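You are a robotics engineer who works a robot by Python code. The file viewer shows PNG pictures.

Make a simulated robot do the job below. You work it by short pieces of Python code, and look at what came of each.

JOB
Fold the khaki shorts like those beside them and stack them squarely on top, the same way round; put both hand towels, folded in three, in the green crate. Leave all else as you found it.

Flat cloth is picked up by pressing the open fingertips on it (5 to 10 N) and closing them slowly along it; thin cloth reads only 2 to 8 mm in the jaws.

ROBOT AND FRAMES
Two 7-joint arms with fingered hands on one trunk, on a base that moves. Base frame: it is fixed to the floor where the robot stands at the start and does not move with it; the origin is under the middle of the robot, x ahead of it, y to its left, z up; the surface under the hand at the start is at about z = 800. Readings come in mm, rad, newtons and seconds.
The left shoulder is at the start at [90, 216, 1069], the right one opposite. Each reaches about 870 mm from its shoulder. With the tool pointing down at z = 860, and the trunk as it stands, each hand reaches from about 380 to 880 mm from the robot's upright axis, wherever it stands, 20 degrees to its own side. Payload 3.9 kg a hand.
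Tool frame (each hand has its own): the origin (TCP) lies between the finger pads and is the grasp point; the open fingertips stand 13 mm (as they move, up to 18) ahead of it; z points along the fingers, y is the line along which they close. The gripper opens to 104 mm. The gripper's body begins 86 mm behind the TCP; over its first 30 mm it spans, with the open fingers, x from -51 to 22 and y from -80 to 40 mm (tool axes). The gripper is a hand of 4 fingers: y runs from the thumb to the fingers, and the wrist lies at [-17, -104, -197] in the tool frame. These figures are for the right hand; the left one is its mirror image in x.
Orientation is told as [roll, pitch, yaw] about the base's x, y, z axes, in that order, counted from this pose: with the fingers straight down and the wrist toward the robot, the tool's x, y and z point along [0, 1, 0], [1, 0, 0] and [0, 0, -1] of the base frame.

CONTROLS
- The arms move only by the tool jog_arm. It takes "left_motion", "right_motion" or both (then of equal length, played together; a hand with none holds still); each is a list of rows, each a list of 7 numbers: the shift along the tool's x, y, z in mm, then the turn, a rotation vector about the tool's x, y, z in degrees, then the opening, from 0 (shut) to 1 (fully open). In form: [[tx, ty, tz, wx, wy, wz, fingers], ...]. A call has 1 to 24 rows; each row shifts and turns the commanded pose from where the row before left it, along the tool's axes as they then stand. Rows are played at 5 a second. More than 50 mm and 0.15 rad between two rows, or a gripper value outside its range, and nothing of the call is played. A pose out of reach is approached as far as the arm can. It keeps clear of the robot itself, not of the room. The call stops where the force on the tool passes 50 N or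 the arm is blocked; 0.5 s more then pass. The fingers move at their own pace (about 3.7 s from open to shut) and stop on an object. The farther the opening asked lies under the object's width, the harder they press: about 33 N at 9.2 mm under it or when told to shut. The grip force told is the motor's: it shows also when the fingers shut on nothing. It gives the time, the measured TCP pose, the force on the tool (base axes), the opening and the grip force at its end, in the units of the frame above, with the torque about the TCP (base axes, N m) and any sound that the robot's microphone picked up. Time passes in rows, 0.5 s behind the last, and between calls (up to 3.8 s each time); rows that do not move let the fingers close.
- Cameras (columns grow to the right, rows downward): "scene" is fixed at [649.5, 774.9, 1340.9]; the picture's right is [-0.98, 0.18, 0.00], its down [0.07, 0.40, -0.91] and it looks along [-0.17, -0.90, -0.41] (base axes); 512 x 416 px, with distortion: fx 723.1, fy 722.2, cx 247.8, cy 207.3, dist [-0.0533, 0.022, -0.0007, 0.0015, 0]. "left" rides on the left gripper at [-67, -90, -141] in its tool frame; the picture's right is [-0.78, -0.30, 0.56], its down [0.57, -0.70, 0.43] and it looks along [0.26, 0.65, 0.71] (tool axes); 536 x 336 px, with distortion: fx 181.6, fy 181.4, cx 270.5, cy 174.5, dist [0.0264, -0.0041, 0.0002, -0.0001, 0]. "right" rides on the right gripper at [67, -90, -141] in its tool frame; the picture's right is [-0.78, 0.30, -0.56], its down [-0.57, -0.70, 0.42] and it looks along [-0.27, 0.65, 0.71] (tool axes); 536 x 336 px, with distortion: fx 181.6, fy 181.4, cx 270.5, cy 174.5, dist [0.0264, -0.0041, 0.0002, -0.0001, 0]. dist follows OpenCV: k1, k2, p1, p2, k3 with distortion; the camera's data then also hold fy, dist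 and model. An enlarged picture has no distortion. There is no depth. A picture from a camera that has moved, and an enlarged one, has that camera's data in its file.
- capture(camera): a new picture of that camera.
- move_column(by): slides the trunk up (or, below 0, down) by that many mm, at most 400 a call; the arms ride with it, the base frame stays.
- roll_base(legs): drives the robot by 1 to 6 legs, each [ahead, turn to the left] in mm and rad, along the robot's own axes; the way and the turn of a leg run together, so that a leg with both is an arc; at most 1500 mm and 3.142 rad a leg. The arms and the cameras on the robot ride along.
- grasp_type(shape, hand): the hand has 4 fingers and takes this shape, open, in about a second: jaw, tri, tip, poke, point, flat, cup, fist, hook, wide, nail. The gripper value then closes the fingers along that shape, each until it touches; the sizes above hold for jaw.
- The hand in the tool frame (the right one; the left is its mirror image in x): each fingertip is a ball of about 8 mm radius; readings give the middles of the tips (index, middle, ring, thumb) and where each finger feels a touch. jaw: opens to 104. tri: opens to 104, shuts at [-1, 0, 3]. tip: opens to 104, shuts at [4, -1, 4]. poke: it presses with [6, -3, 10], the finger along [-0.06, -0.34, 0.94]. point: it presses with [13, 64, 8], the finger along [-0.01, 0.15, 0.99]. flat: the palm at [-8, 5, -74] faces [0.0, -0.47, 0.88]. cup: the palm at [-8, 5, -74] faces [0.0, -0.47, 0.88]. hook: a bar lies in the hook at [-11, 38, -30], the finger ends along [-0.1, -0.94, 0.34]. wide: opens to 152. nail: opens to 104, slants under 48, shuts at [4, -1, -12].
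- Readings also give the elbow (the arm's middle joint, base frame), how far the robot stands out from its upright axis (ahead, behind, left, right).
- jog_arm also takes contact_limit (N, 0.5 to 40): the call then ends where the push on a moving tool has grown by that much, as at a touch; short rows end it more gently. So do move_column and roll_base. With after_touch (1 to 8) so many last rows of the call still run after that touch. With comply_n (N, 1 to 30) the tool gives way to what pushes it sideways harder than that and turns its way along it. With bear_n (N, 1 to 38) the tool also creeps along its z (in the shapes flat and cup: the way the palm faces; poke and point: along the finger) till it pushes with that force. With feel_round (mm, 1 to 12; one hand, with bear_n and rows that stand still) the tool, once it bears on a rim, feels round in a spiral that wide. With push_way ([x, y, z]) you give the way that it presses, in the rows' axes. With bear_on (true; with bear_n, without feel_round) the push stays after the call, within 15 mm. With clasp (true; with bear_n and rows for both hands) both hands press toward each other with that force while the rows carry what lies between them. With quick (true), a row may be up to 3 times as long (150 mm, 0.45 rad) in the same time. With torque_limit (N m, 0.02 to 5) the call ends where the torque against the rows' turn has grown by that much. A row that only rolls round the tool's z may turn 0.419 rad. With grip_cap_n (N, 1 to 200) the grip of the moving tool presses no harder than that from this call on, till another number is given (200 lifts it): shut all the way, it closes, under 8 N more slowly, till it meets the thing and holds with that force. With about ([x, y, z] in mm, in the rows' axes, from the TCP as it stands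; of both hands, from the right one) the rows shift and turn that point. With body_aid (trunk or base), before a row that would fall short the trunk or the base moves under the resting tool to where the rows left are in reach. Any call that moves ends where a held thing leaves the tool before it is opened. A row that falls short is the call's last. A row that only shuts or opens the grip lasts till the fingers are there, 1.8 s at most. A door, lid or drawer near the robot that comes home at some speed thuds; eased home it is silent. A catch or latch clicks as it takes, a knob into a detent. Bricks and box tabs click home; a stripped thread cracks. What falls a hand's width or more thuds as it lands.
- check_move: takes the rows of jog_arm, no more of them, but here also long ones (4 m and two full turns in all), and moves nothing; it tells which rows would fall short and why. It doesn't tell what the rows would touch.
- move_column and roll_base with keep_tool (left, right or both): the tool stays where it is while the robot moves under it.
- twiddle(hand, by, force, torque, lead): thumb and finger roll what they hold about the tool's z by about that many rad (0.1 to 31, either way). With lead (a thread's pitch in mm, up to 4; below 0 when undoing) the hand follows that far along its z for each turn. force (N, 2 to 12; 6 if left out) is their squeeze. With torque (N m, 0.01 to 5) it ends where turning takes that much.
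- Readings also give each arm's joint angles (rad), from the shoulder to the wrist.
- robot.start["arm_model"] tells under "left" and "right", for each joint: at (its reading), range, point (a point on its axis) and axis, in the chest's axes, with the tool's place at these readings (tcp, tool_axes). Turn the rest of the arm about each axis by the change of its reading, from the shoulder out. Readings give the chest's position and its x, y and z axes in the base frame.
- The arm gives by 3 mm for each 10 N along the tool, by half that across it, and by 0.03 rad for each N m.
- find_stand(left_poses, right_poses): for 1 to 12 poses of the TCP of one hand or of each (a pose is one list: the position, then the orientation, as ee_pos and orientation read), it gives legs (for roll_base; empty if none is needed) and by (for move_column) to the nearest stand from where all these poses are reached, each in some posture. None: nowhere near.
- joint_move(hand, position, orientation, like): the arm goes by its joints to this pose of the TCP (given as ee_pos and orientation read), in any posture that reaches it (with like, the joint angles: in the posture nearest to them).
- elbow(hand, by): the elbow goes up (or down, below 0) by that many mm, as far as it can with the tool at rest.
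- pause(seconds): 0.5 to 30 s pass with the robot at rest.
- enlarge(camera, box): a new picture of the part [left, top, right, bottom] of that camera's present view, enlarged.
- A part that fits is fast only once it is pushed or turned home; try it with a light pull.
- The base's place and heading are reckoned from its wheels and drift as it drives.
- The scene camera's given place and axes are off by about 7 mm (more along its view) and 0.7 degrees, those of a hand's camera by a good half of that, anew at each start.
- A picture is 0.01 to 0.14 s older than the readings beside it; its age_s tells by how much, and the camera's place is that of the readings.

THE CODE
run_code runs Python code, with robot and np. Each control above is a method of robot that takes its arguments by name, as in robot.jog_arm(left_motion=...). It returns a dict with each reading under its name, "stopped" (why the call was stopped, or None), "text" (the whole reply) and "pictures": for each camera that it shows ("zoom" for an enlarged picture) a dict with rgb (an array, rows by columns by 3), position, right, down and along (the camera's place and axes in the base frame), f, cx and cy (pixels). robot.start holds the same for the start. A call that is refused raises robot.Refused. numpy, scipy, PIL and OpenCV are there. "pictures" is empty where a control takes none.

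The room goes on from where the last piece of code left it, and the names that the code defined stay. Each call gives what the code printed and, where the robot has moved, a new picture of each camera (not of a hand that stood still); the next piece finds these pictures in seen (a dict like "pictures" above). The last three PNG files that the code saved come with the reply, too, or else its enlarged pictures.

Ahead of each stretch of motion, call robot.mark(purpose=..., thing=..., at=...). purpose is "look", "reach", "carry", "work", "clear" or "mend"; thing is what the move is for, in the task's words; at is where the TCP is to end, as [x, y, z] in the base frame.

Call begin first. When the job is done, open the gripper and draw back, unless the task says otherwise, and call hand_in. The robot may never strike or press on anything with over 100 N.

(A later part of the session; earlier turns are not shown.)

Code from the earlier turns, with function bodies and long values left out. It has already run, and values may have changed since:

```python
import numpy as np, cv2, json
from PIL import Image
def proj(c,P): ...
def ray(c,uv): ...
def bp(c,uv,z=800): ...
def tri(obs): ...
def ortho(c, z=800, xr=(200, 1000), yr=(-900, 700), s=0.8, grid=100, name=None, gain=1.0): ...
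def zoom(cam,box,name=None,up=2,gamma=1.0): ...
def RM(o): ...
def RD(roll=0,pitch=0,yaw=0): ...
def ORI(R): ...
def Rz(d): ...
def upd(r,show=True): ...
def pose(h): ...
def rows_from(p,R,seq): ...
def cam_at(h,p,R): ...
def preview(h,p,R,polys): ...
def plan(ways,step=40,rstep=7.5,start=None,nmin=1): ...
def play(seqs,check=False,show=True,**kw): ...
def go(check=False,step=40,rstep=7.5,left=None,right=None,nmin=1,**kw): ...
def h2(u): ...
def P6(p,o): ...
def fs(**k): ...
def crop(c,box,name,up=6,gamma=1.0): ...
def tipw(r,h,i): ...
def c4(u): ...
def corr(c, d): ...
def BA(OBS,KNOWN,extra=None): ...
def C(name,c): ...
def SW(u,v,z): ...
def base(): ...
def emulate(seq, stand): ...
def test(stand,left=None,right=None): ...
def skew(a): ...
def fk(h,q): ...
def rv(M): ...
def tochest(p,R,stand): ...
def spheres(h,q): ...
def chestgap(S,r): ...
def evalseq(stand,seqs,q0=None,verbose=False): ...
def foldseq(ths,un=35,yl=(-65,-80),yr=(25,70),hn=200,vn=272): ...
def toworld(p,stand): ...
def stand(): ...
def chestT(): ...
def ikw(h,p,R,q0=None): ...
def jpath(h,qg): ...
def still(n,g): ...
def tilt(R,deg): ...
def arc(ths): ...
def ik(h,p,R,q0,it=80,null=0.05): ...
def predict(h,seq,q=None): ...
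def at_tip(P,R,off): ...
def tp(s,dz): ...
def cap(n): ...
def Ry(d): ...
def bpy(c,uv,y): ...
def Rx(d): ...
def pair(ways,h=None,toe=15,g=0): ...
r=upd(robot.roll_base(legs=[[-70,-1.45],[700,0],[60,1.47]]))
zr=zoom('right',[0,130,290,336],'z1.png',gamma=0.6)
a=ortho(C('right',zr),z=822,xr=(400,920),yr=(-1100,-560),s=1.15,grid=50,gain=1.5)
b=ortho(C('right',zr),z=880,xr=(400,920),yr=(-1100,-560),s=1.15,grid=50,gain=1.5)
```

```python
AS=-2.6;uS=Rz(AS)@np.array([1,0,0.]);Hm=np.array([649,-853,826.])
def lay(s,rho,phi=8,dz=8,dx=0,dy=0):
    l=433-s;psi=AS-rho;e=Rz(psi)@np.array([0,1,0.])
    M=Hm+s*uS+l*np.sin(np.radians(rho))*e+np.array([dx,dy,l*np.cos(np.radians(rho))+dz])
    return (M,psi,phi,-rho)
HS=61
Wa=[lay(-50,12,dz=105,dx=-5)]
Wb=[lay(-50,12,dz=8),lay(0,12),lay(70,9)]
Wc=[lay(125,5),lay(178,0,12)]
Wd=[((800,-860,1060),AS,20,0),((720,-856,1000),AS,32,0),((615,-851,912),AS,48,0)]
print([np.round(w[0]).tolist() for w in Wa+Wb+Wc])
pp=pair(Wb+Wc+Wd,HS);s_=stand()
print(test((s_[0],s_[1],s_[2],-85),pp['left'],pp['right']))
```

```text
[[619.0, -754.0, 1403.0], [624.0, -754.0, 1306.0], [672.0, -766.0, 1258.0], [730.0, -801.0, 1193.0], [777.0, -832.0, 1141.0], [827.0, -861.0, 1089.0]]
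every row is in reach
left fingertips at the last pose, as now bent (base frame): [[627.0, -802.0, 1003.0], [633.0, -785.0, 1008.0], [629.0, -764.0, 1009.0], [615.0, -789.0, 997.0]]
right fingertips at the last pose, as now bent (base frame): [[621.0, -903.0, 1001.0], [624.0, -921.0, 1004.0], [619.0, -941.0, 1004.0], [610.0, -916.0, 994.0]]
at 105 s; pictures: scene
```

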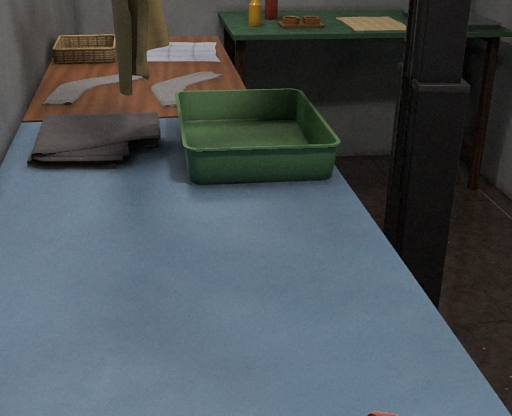

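```python
robot.mark(purpose='carry',thing='khaki shorts onto the stack',at=[742,-742,1184])
r=go(**pair(Wa,HS),step=18,rstep=3,show=False)
r=upd(robot.move_column(by=-85),False)
r=go(**pair(Wb,HS),step=16,rstep=3)
zs1=zoom('scene',[10,50,180,188],'z1.png',gamma=0.6);zr=zoom('right',[0,70,300,336],'z2.png',gamma=0.6);zl=zoom('left',[230,90,536,336],'z3.png',gamma=0.6)
```

```text
t 112.2 stopped: None
  left [741.1, -741.7, 1181.6] [-6.6, -9.8, -25.6] F [0.1, -0.8, -0.7] w 8.2 gf 32.7
  right [718.3, -859.8, 1201.0] [-10.9, -5.4, 4.3] F [0.1, 0.9, -0.9] w 2.0 gf 32.9
at 113 s; pictures: scene, right, left, z1.png, z2.png, z3.png
```

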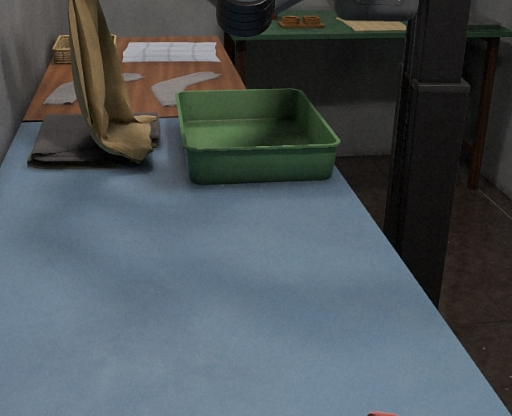

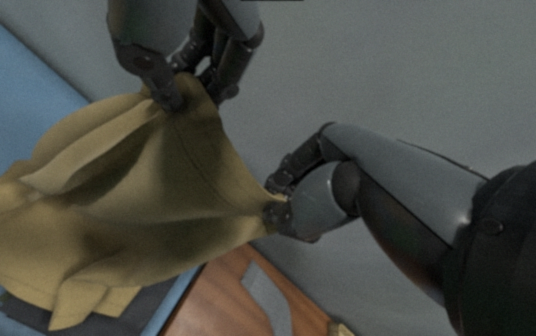

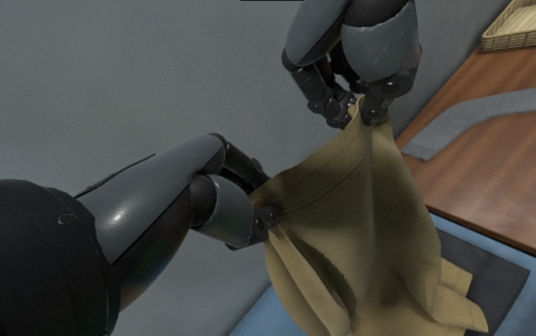

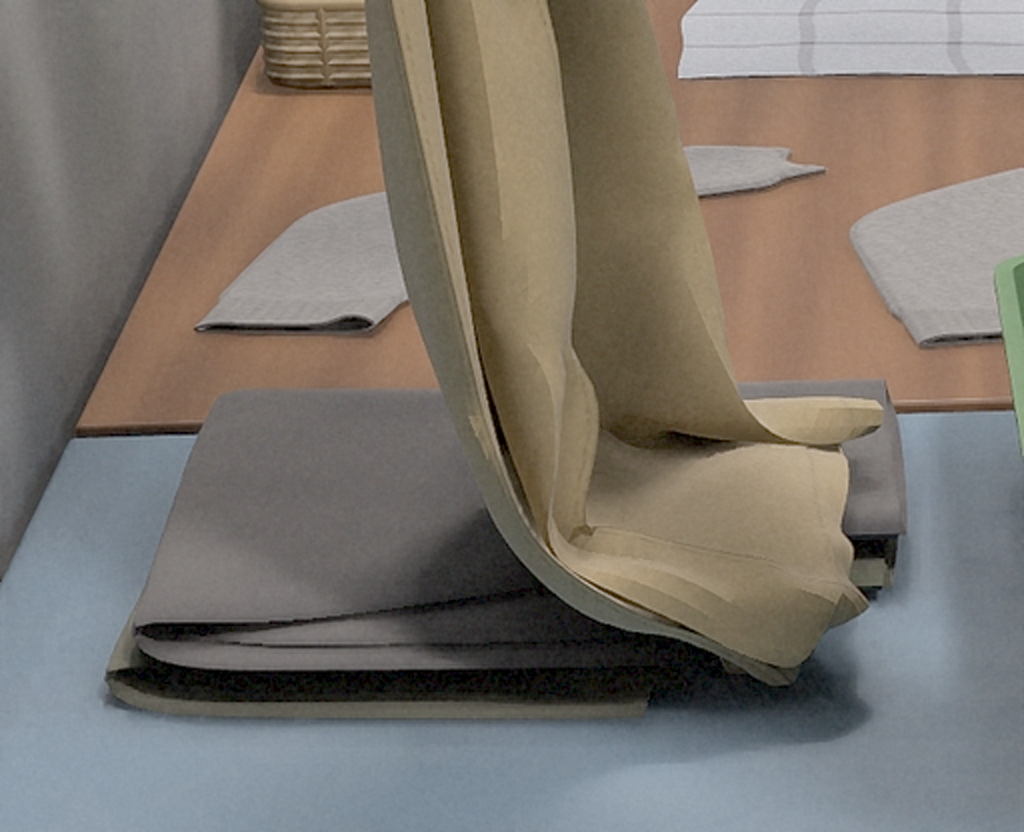

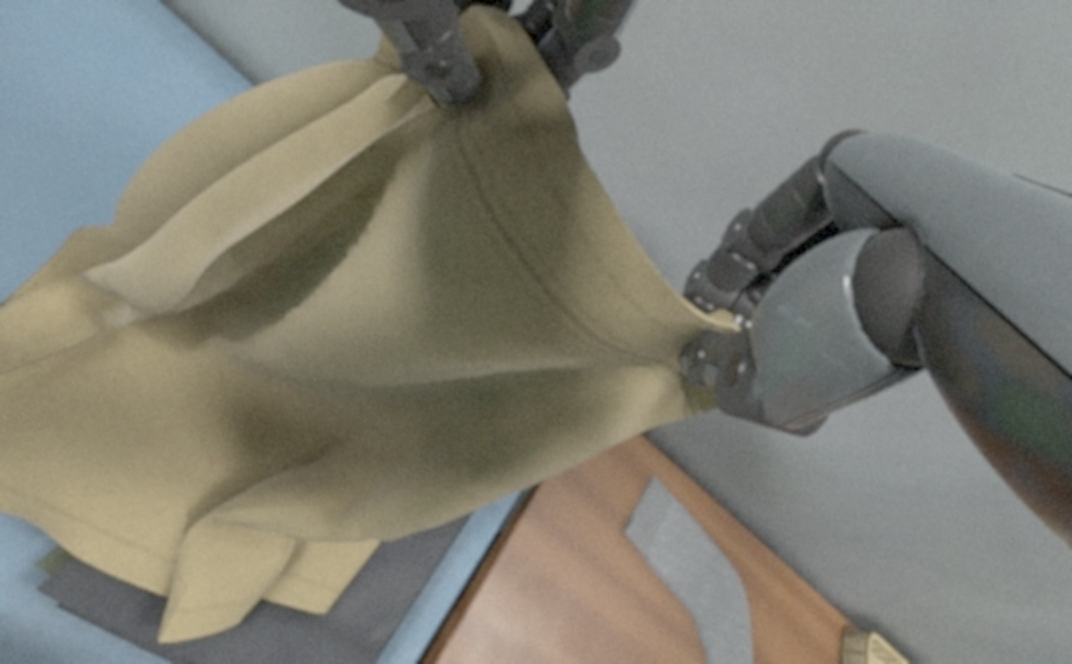

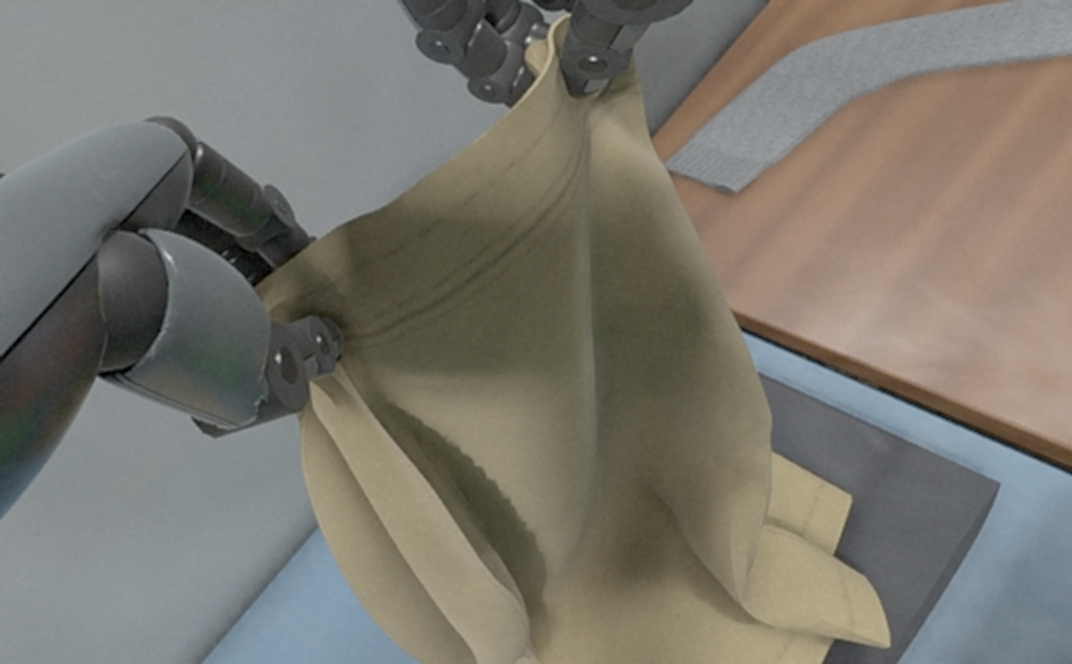

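```python
a=ortho(C('right',cap('right')),z=832,xr=(500,860),yr=(-1020,-560),s=1.4,grid=50,gain=1.5)
b=ortho(C('left',cap('left')),z=832,xr=(500,860),yr=(-1020,-560),s=1.4,grid=50,gain=1.5)
Image.fromarray(np.hstack([a,b])).save('o1.png')
cr,cl=C('right',zr),C('left',zl)
print('top inner corner',tri([(cr,h2((160,641))),(cl,h2((889,645)))]),'bottom inner',tri([(cr,h2((325,613))),(cl,h2((852,496)))]))
print('stack waist R',bp(cl,[h2((999,484))],824),'waist L',bp(cr,[h2((42,590))],824))
```

```text
top inner corner (array([ 585.4, -816.1,  910. ]), array([3.4, 3.4])) bottom inner (array([ 618.6, -880.7,  888.5]), array([2.9, 2.9]))
stack waist R [[ 574.5 -953.6  824. ]] waist L [[ 578.3 -757.4  824. ]]
at 113 s; pictures: o1.png
```

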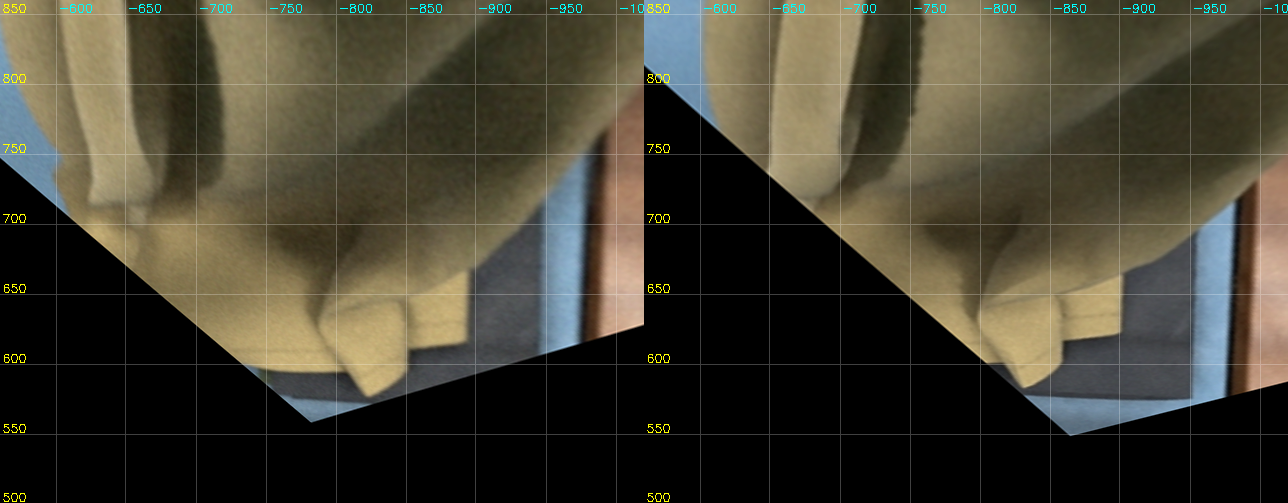

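```python
robot.mark(purpose='mend',thing='lay the legs of the khaki shorts afresh',at=[675,-745,1325])
Hm=np.array([649,-858,826.])
W=[lay(40,8,dz=70,dx=5),lay(0,6,dz=75,dx=15)]
print([np.round(w[0]).tolist() for w in W])
r=go(**pair(W,HS),step=16,rstep=3)
zs1=zoom('scene',[10,30,200,184],'z1.png',gamma=0.6);zr=zoom('right',[0,70,300,336],'z2.png',gamma=0.6);zl=zoom('left',[230,90,536,336],'z3.png',gamma=0.6)
```

```text
[[704.0, -806.0, 1285.0], [671.0, -813.0, 1332.0]]
t 115.5 stopped: None
  left [679.9, -753.7, 1325.3] [-3.9, -9.4, -22.9] F [0.0, -1.8, -1.0] w 8.2 gf 32.8
  right [661.3, -873.8, 1339.4] [-8.1, -6.3, 7.2] F [0.2, 1.7, -1.1] w 2.0 gf 33.1
at 117 s; pictures: scene, right, left, z1.png, z2.png, z3.png
```

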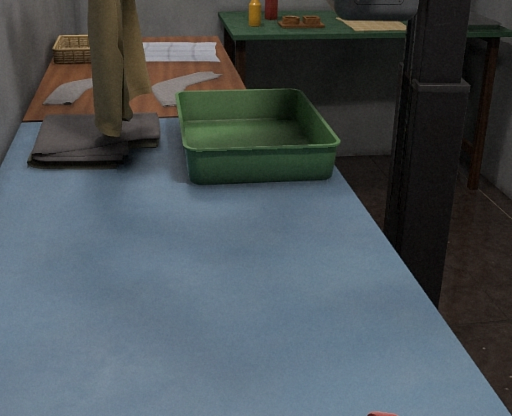

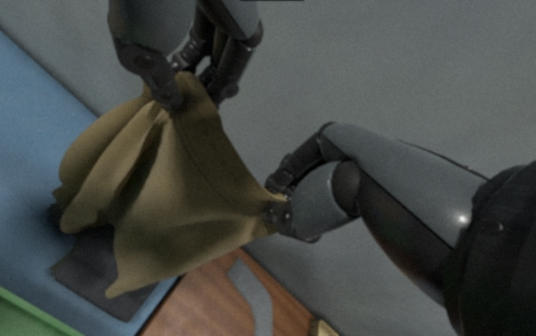

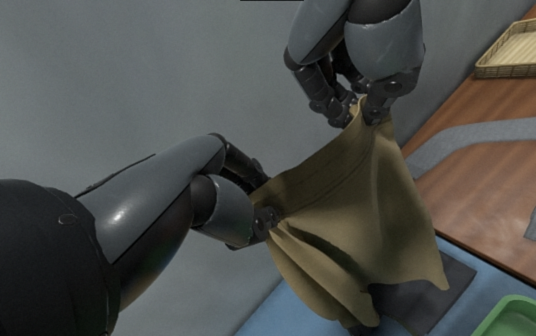

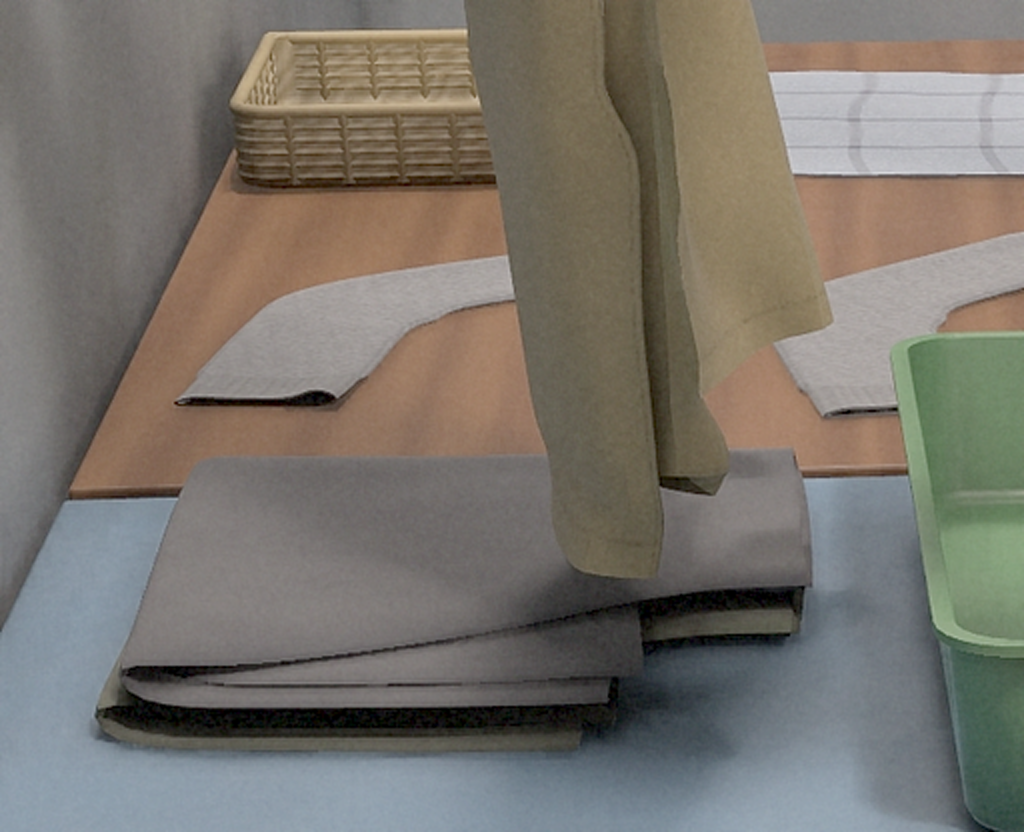

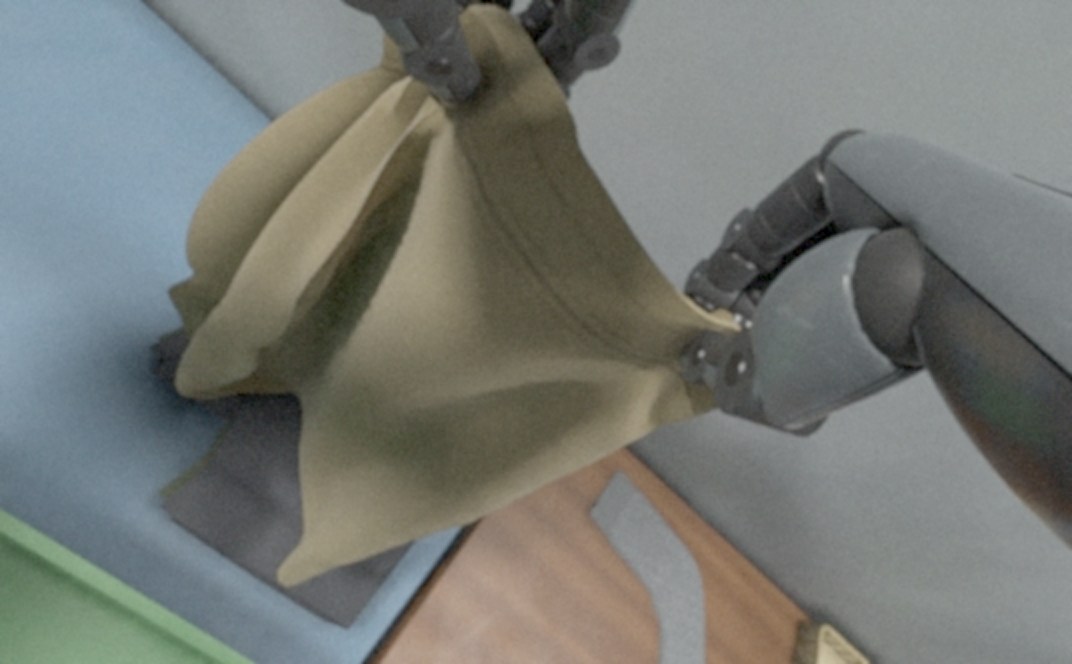

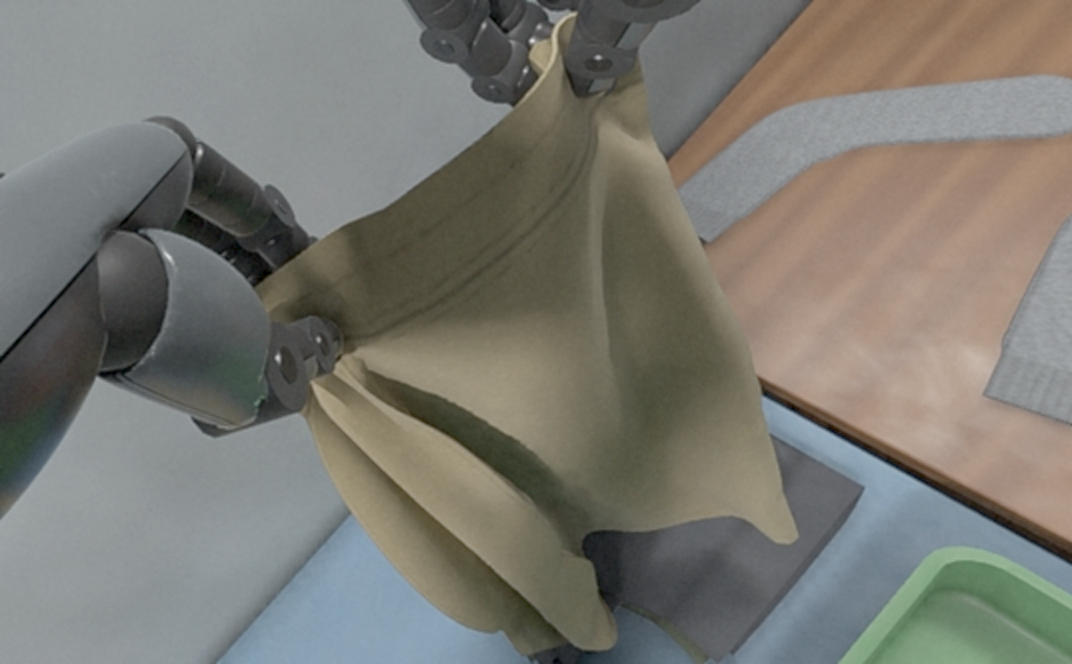

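```python
def lay2(s,rho,phi=8,dz=58,dpsi=0,dy=0):
    M,psi,ph,rh=lay(s,rho,phi,dz=dz,dy=dy);return (M,psi+dpsi,ph,rh)
W=[lay2(35,6,dpsi=-3),lay2(85,5,dpsi=-3),lay2(140,2,dpsi=-2)]
print([np.round(w[0]).tolist() for w in W])
robot.mark(purpose='carry',thing='khaki shorts onto the stack',at=[795,-793,1175])
r=go(**pair(W,HS),step=14,rstep=3)
zs1=zoom('scene',[10,50,180,188],'z1.png',gamma=0.6);zr=zoom('right',[0,70,300,336],'z2.png',gamma=0.6)
a=ortho(C('right',cap('right')),z=832,xr=(500,860),yr=(-1020,-560),s=1.4,grid=50,gain=1.5)
b=ortho(C('left',cap('left')),z=832,xr=(500,860),yr=(-1020,-560),s=1.4,grid=50,gain=1.5)
Image.fromarray(np.hstack([a,b])).save('o1.png')
```

```text
[[690.0, -818.0, 1280.0], [738.0, -832.0, 1231.0], [790.0, -854.0, 1177.0]]
t 121.1 stopped: None
  left [796.2, -792.3, 1174.7] [0.2, -8.1, -21.4] F [0.4, -2.1, -1.7] w 8.2 gf 32.6
  right [782.2, -913.1, 1177.9] [-3.9, -6.8, 8.9] F [0.1, 1.8, -0.7] w 2.0 gf 32.6
at 122 s; pictures: scene, right, left, z1.png, z2.png, o1.png
```

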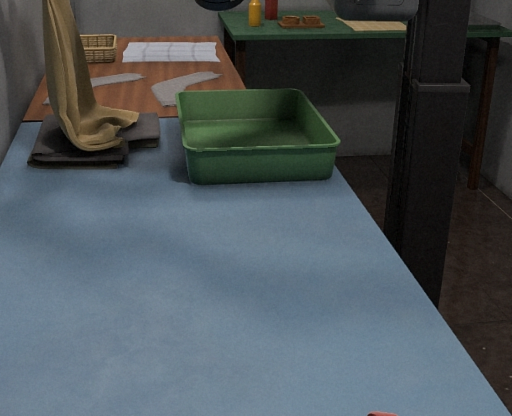

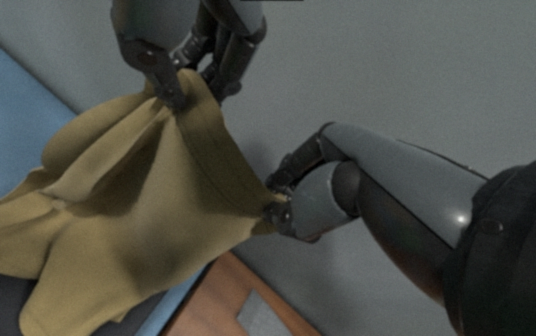

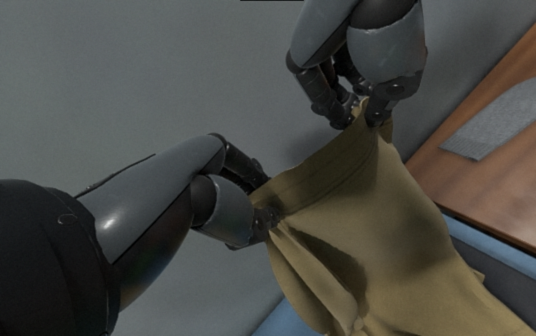

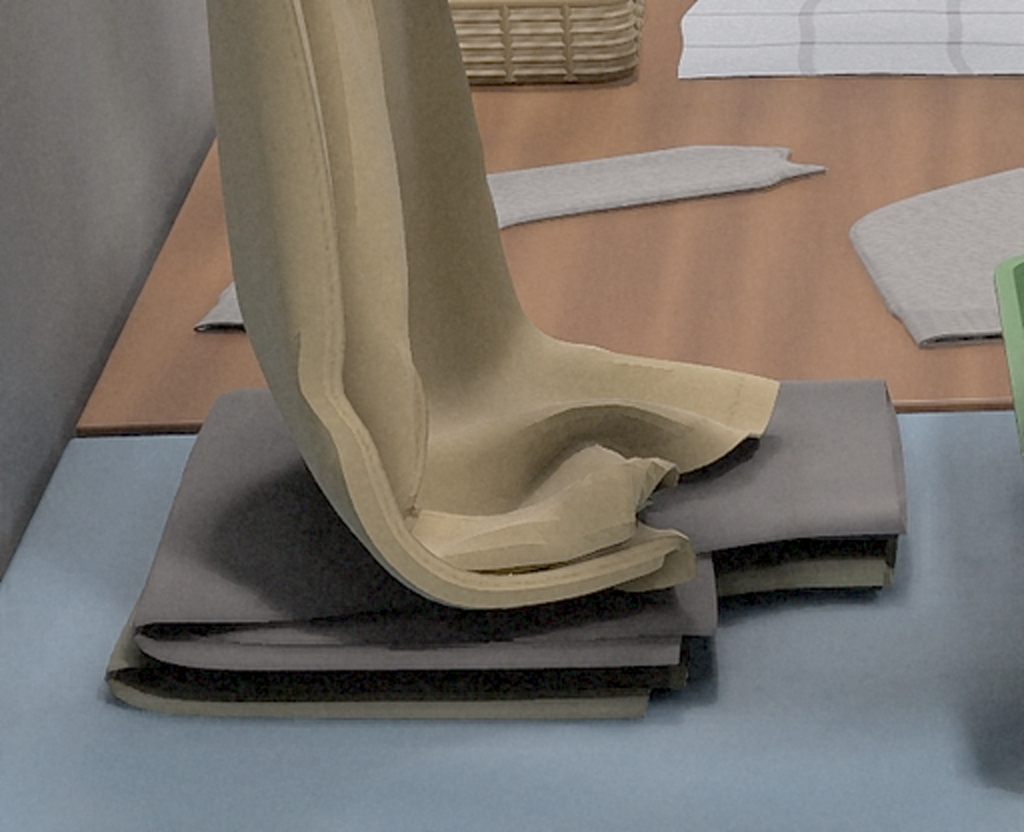

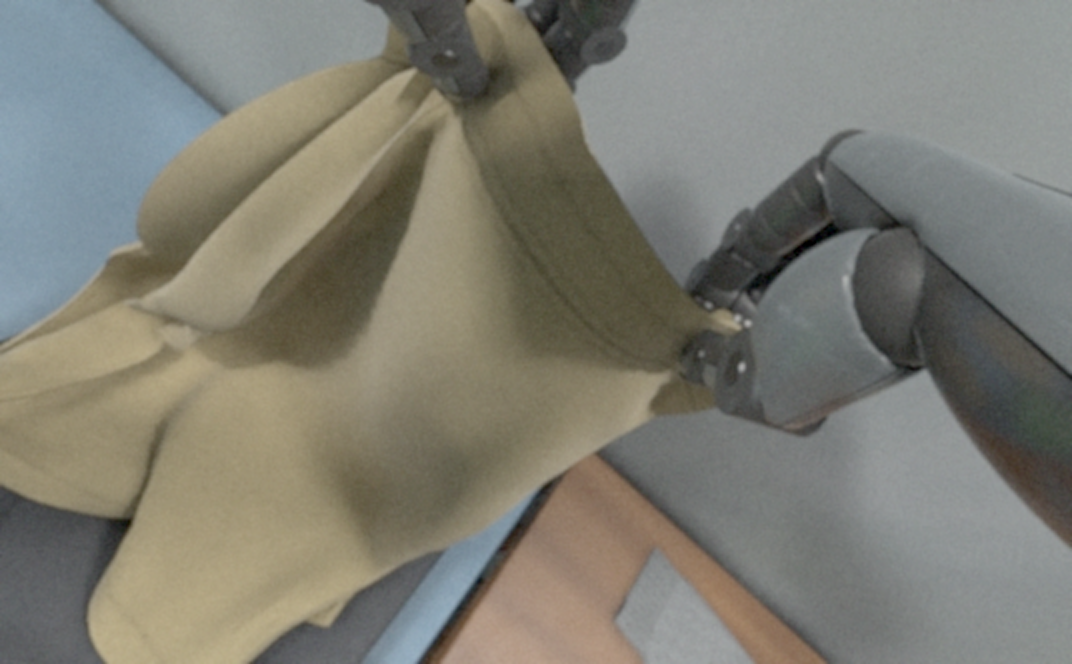

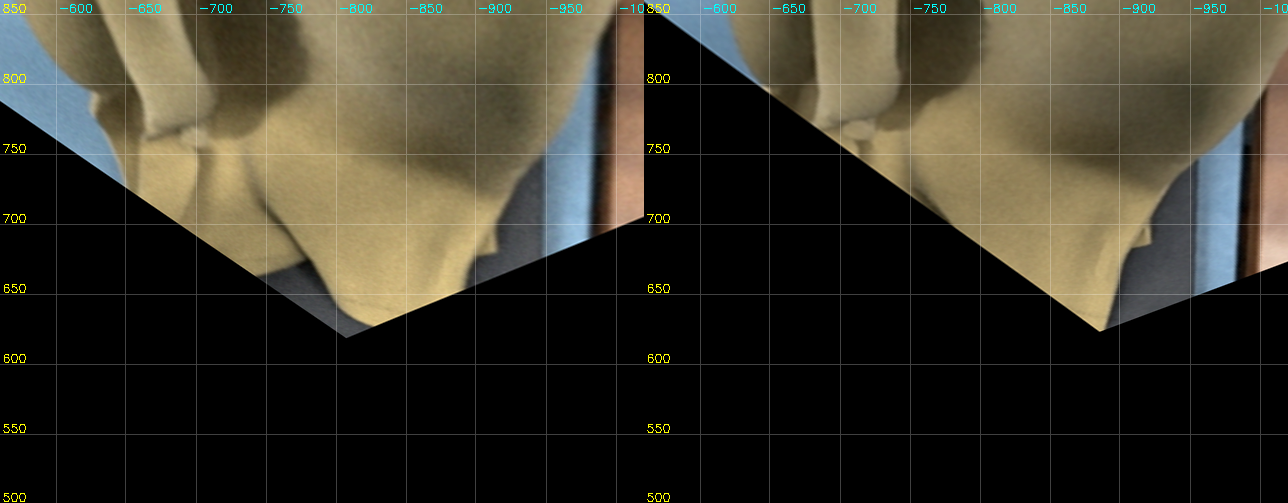

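```python
WA=[((745,-838,1290),-8,12,-5),((680,-820,1385),-9,20,-6),((480,-800,1390),-9,28,-6),((478,-800,1300),-9,25,-6)]
WD=[((560,-805,1255),-7,22,-5),((660,-822,1215),-5,18,-3),((750,-843,1150),-3.5,15,-1),((815,-858,1090),AS,14,0),((842,-862,1085),AS,14,0),((842,-863,1135),AS,14,0)]
go(**pair(WA+WD,HS),check=True)
predict('left',pair(WA+WD,HS)['left'])
```

```text
26 rows; left hand would fall short: row 10, 11, 12, 13, 14, 15 (row 10: joint 4, 6 at its end (1 is at the shoulder); short by 18.0 mm and 0.017 rad; another posture of the arm reaches the last pose; with body_aid the robot looks for a place from which the rows are in reach)
right hand would fall short: row 11, 12, 13, 14, 15 (row 11: joint 4, 6 at its end (1 is at the shoulder); short by 20.0 mm and 0.0 rad; another posture of the arm reaches the last pose; with body_aid the robot looks for a place from which the rows are in reach)
left fingertips at the last pose, as now bent (base frame): [[857.0, -813.0, 1133.0], [864.0, -796.0, 1135.0], [862.0, -775.0, 1138.0], [844.0, -800.0, 1134.0]]
right fingertips at the last pose, as now bent (base frame): [[849.0, -914.0, 1133.0], [852.0, -933.0, 1134.0], [849.0, -953.0, 1136.0], [836.0, -927.0, 1133.0]]
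left [ 753. -778. 1285.] err 0 elbow [ 491. -444. 1256.] wrist [ 628. -701. 1452.] [ 1.3  0.8 -0.7  1.8  0.9 -1.5  0.8]
left [ 689. -760. 1379.] err 0 elbow [ 472. -400. 1319.] wrist [ 543. -677. 1525.] [ 1.4  1.  -0.7  2.   1.  -1.5  1. ]
left [ 489. -740. 1384.] err 28 elbow [ 479. -418. 1326.] wrist [ 339. -669. 1529.] [ 1.5  0.9 -0.4  2.5  1.1 -2.   1.3]
left [ 487. -740. 1294.] err 76 elbow [ 490. -438. 1259.] wrist [ 381. -696. 1471.] [ 1.3  0.8 -0.5  2.5  0.9 -2.   1.2]
left [ 567. -745. 1250.] err 5 elbow [ 443. -482. 1099.] wrist [ 417. -671. 1391.] [ 0.8  0.5 -0.5  2.5  0.3 -2.   0.8]
left [ 665. -761. 1212.] err 0 elbow [ 454. -449. 1128.] wrist [ 518. -697. 1366.] [ 0.8  0.6 -0.5  2.2  0.4 -1.7  0.8]
left [ 754. -782. 1149.] err 0 elbow [ 466. -457. 1147.] wrist [ 613. -727. 1313.] [ 0.9  0.6 -0.7  1.8  0.4 -1.5  0.8]
left [ 818. -797. 1090.] err 0 elbow [ 474. -484. 1152.] wrist [ 679. -747. 1257.] [ 1.   0.6 -0.8  1.5  0.4 -1.2  0.8]
left [ 845. -801. 1085.] err 0 elbow [ 481. -498. 1165.] wrist [ 706. -751. 1252.] [ 1.1  0.5 -0.8  1.4  0.4 -1.2  0.8]
left [ 845. -802. 1135.] err 0 elbow [ 491. -499. 1192.] wrist [ 706. -752. 1302.] [ 1.1  0.6 -0.8  1.4  0.5 -1.2  0.8]
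at 122 s; pictures: scene
```

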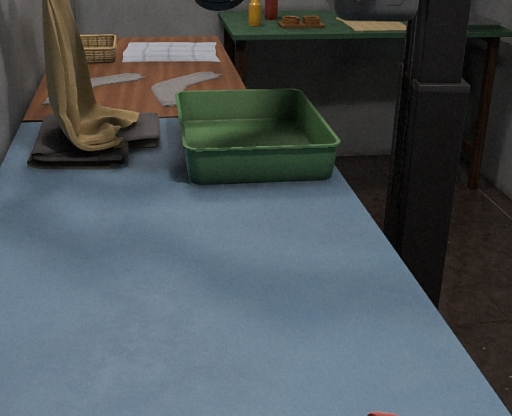

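```python
WA=[((745,-838,1265),-8,10,-5),((670,-818,1338),-9,14,-7),((590,-806,1338),-9.5,16,-7),((582,-805,1312),-9.5,16,-7)]
WD=[((615,-808,1285),-9.5,15,-7),((685,-822,1255),-7.5,13,-5),((765,-843,1205),-5,12,-2.5),((835,-860,1140),-3,12,0)]
r=go(**pair(WA+WD,HS),check=True)
if 'short' not in r['text']:
    robot.mark(purpose='mend',thing='lay the legs of the khaki shorts afresh',at=[590,-745,1305])
    r=go(**pair(WA,HS),step=16,rstep=3)
    zs0=zoom('scene',[10,30,200,184],'z3.png',gamma=0.6)
    robot.mark(purpose='carry',thing='khaki shorts onto the stack',at=[838,-799,1140])
    r=go(**pair(WD,HS),step=14,rstep=3)
    zs1=zoom('scene',[10,50,180,188],'z1.png',gamma=0.6);zr=zoom('right',[0,70,300,336],'z2.png',gamma=0.6)
```

```text
17 rows; every row is in reach
left fingertips at the last pose, as now bent (base frame): [[850.0, -810.0, 1138.0], [858.0, -793.0, 1139.0], [855.0, -772.0, 1143.0], [837.0, -797.0, 1139.0]]
right fingertips at the last pose, as now bent (base frame): [[842.0, -911.0, 1137.0], [845.0, -930.0, 1138.0], [841.0, -950.0, 1141.0], [829.0, -924.0, 1138.0]]
t 126.4 stopped: None
  left [593.3, -744.2, 1304.2] [-3.0, -17.3, -23.0] F [0.6, -2.1, -1.6] w 8.2 gf 32.5
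  right [572.3, -864.6, 1318.8] [-10.9, -13.6, 7.8] F [0.3, 1.8, -1.0] w 2.0 gf 32.4
t 131.8 stopped: None
  left [838.0, -800.0, 1139.4] [3.4, -11.2, -18.5] F [0.4, -2.5, -1.5] w 8.2 gf 32.5
  right [831.9, -922.8, 1139.2] [-3.5, -11.3, 12.2] F [0.2, 3.0, -0.4] w 2.0 gf 33.0
at 133 s; pictures: scene, right, left, z3.png, z1.png, z2.png
```

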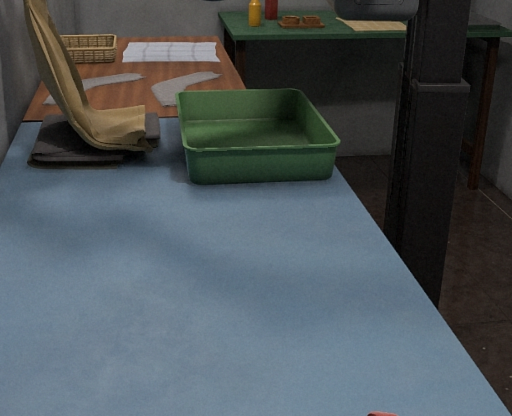

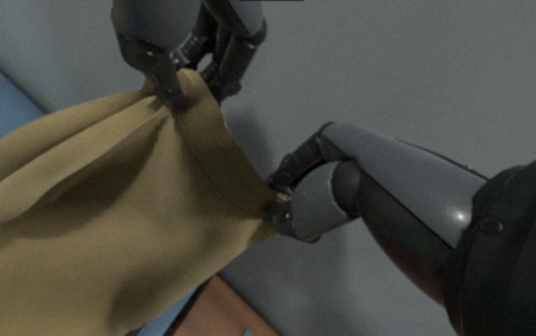

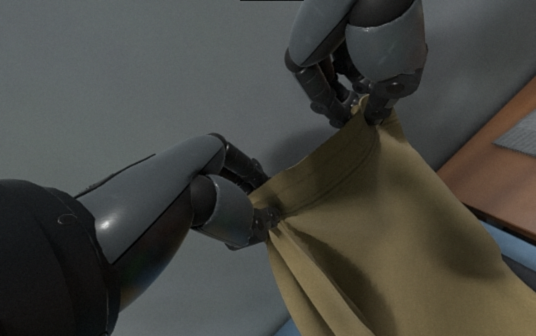

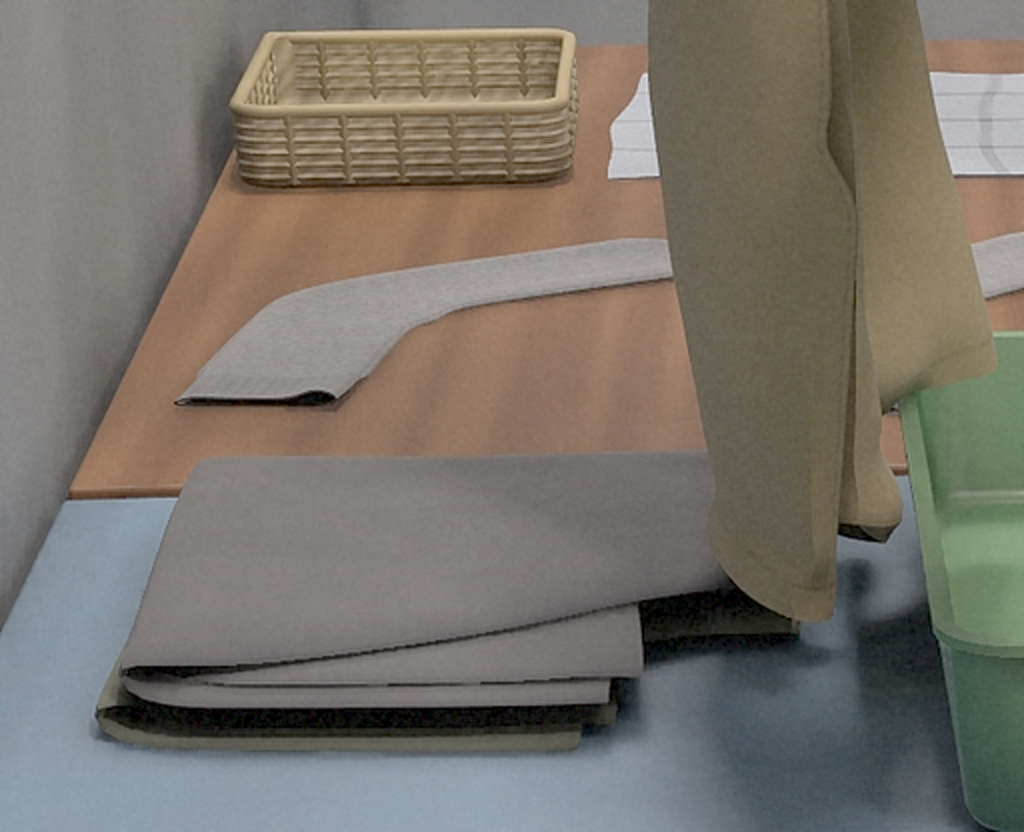

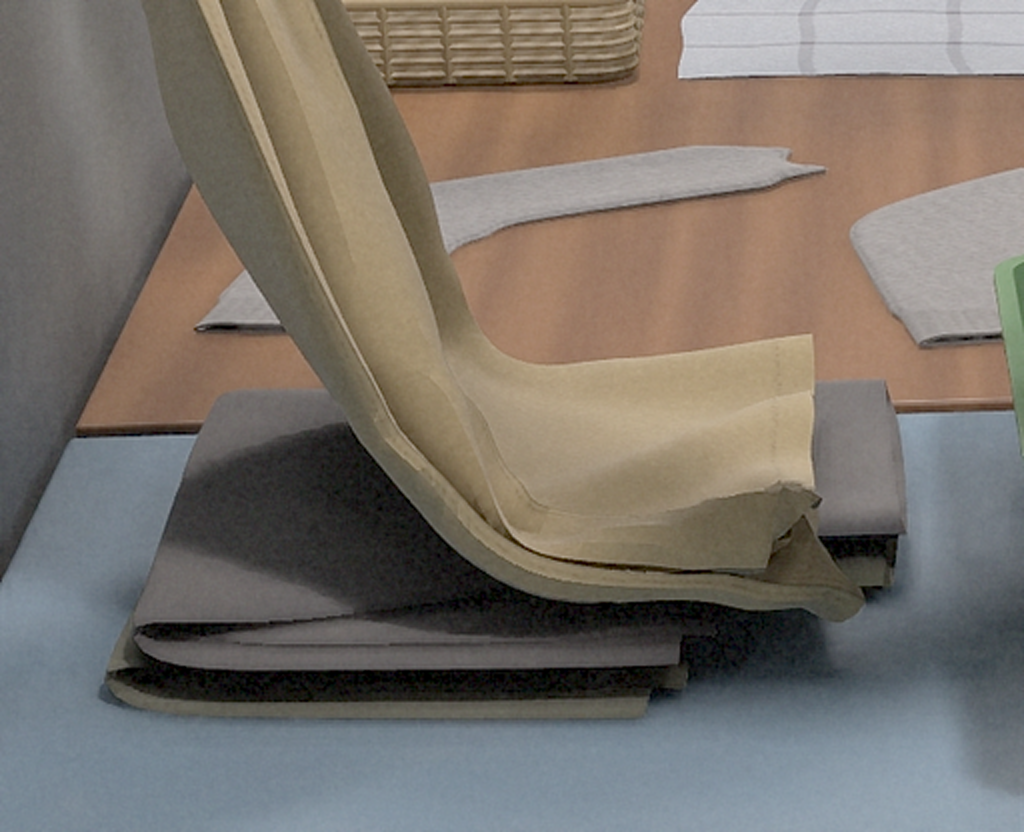

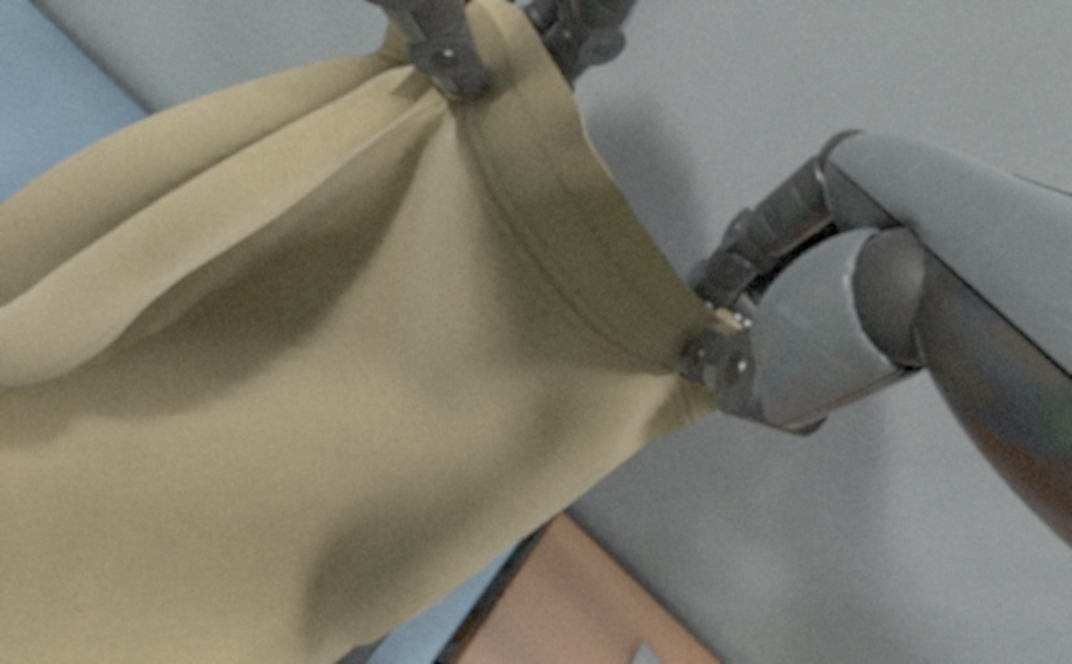

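```python
HS=60.3
r=go(**pair([((840,-862,1180),-4,10,1.5)],HS),step=9,rstep=3)
zs1=zoom('scene',[10,50,180,188],'z1.png',gamma=0.6);zr=zoom('right',[0,70,300,336],'z2.png',gamma=0.6);zl=zoom('left',[230,90,536,336],'z3.png',gamma=0.6)
```

```text
t 134.0 stopped: None
  left [843.3, -801.1, 1182.2] [4.1, -9.6, -19.7] F [0.1, -0.9, -2.0] w 8.2 gf 33.4
  right [835.5, -922.3, 1179.6] [-1.0, -10.5, 10.9] F [0.1, 1.2, -0.1] w 2.0 gf 32.3
at 135 s; pictures: scene, right, left, z1.png, z2.png, z3.png
```

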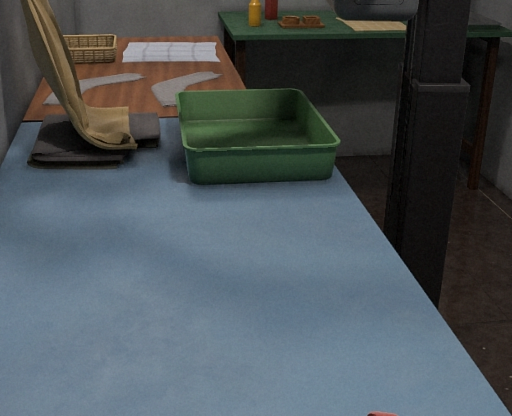

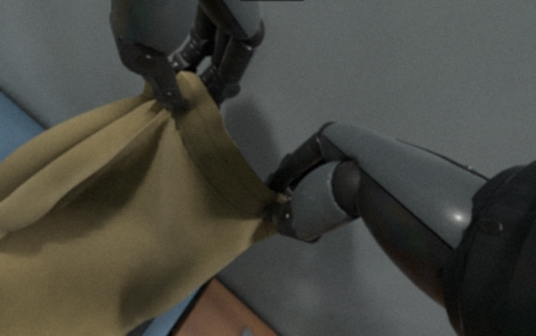

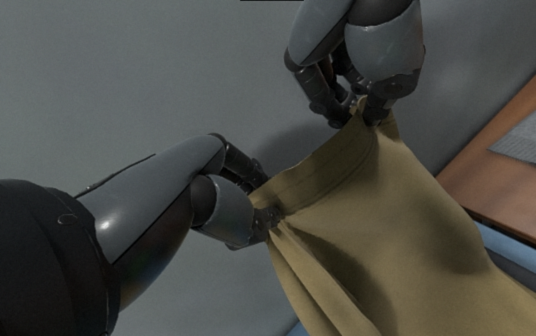

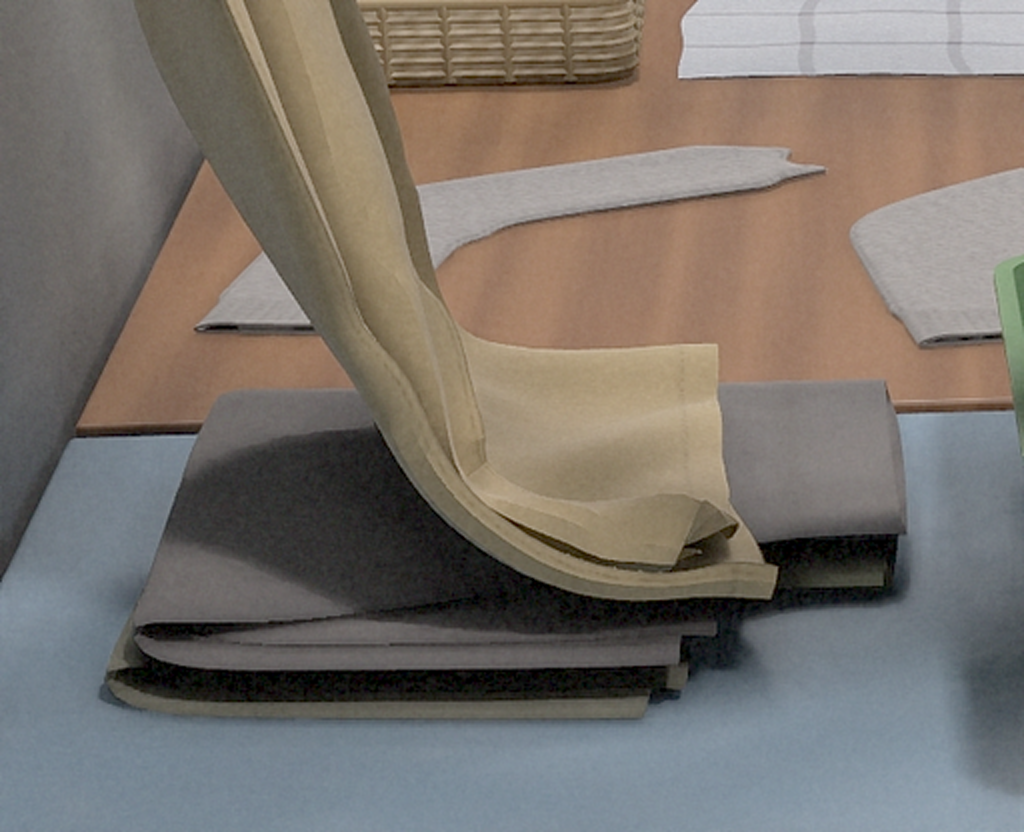

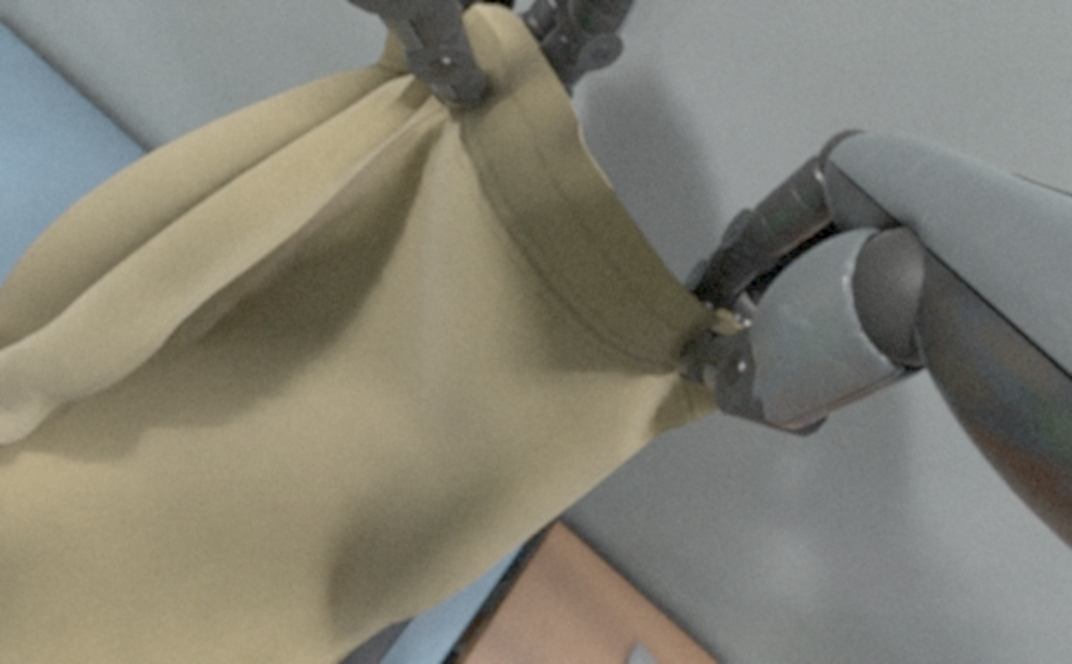

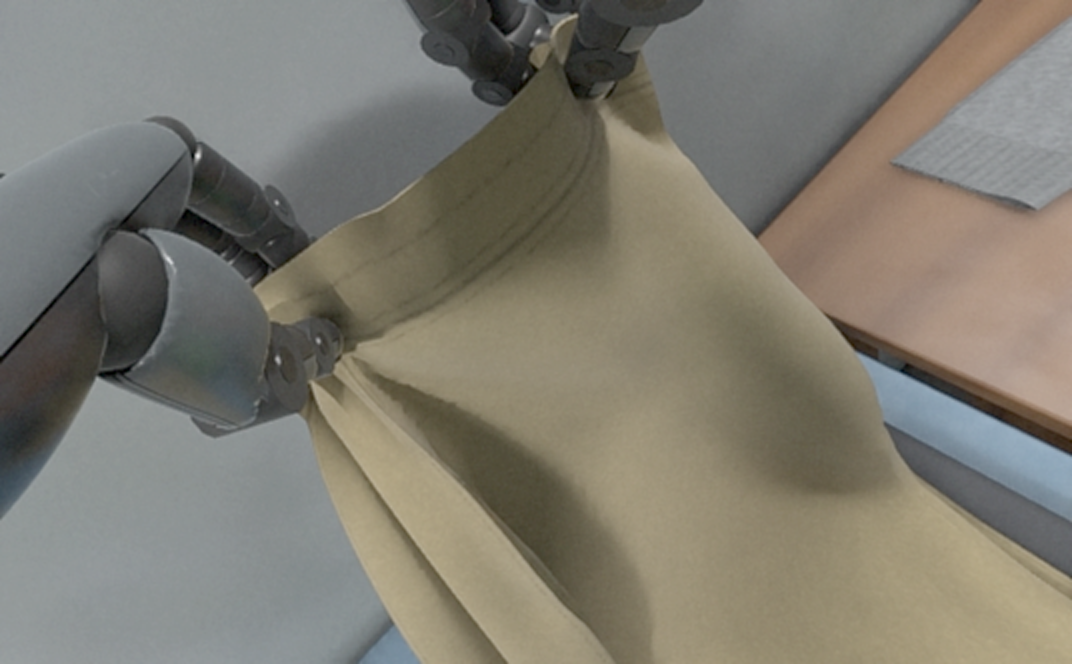

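```python
W=[((840,-862,1125),-3,10,0),((828,-861,1075),AS,14,0),((785,-859,1035),AS,22,0),((725,-857,995),AS,32,0)]
robot.mark(purpose='work',thing='fold the waist of the khaki shorts over the legs',at=[625,-792,908])
r=go(**pair(W,HS),step=15,rstep=3)
zs1=zoom('scene',[10,50,180,188],'z1.png',gamma=0.6);zr=zoom('right',[0,70,300,336],'z2.png',gamma=0.6);zl=zoom('left',[230,90,536,336],'z3.png',gamma=0.6)
```

```text
t 138.5 stopped: None
  left [727.4, -798.0, 994.3] [9.0, -30.8, -19.7] F [0.8, -0.4, 0.0] w 8.2 gf 33.6
  right [721.4, -917.5, 995.0] [-9.2, -30.5, 15.1] F [0.0, 0.2, -0.4] w 2.0 gf 33.0
at 139 s; pictures: scene, right, left, z1.png, z2.png, z3.png
```

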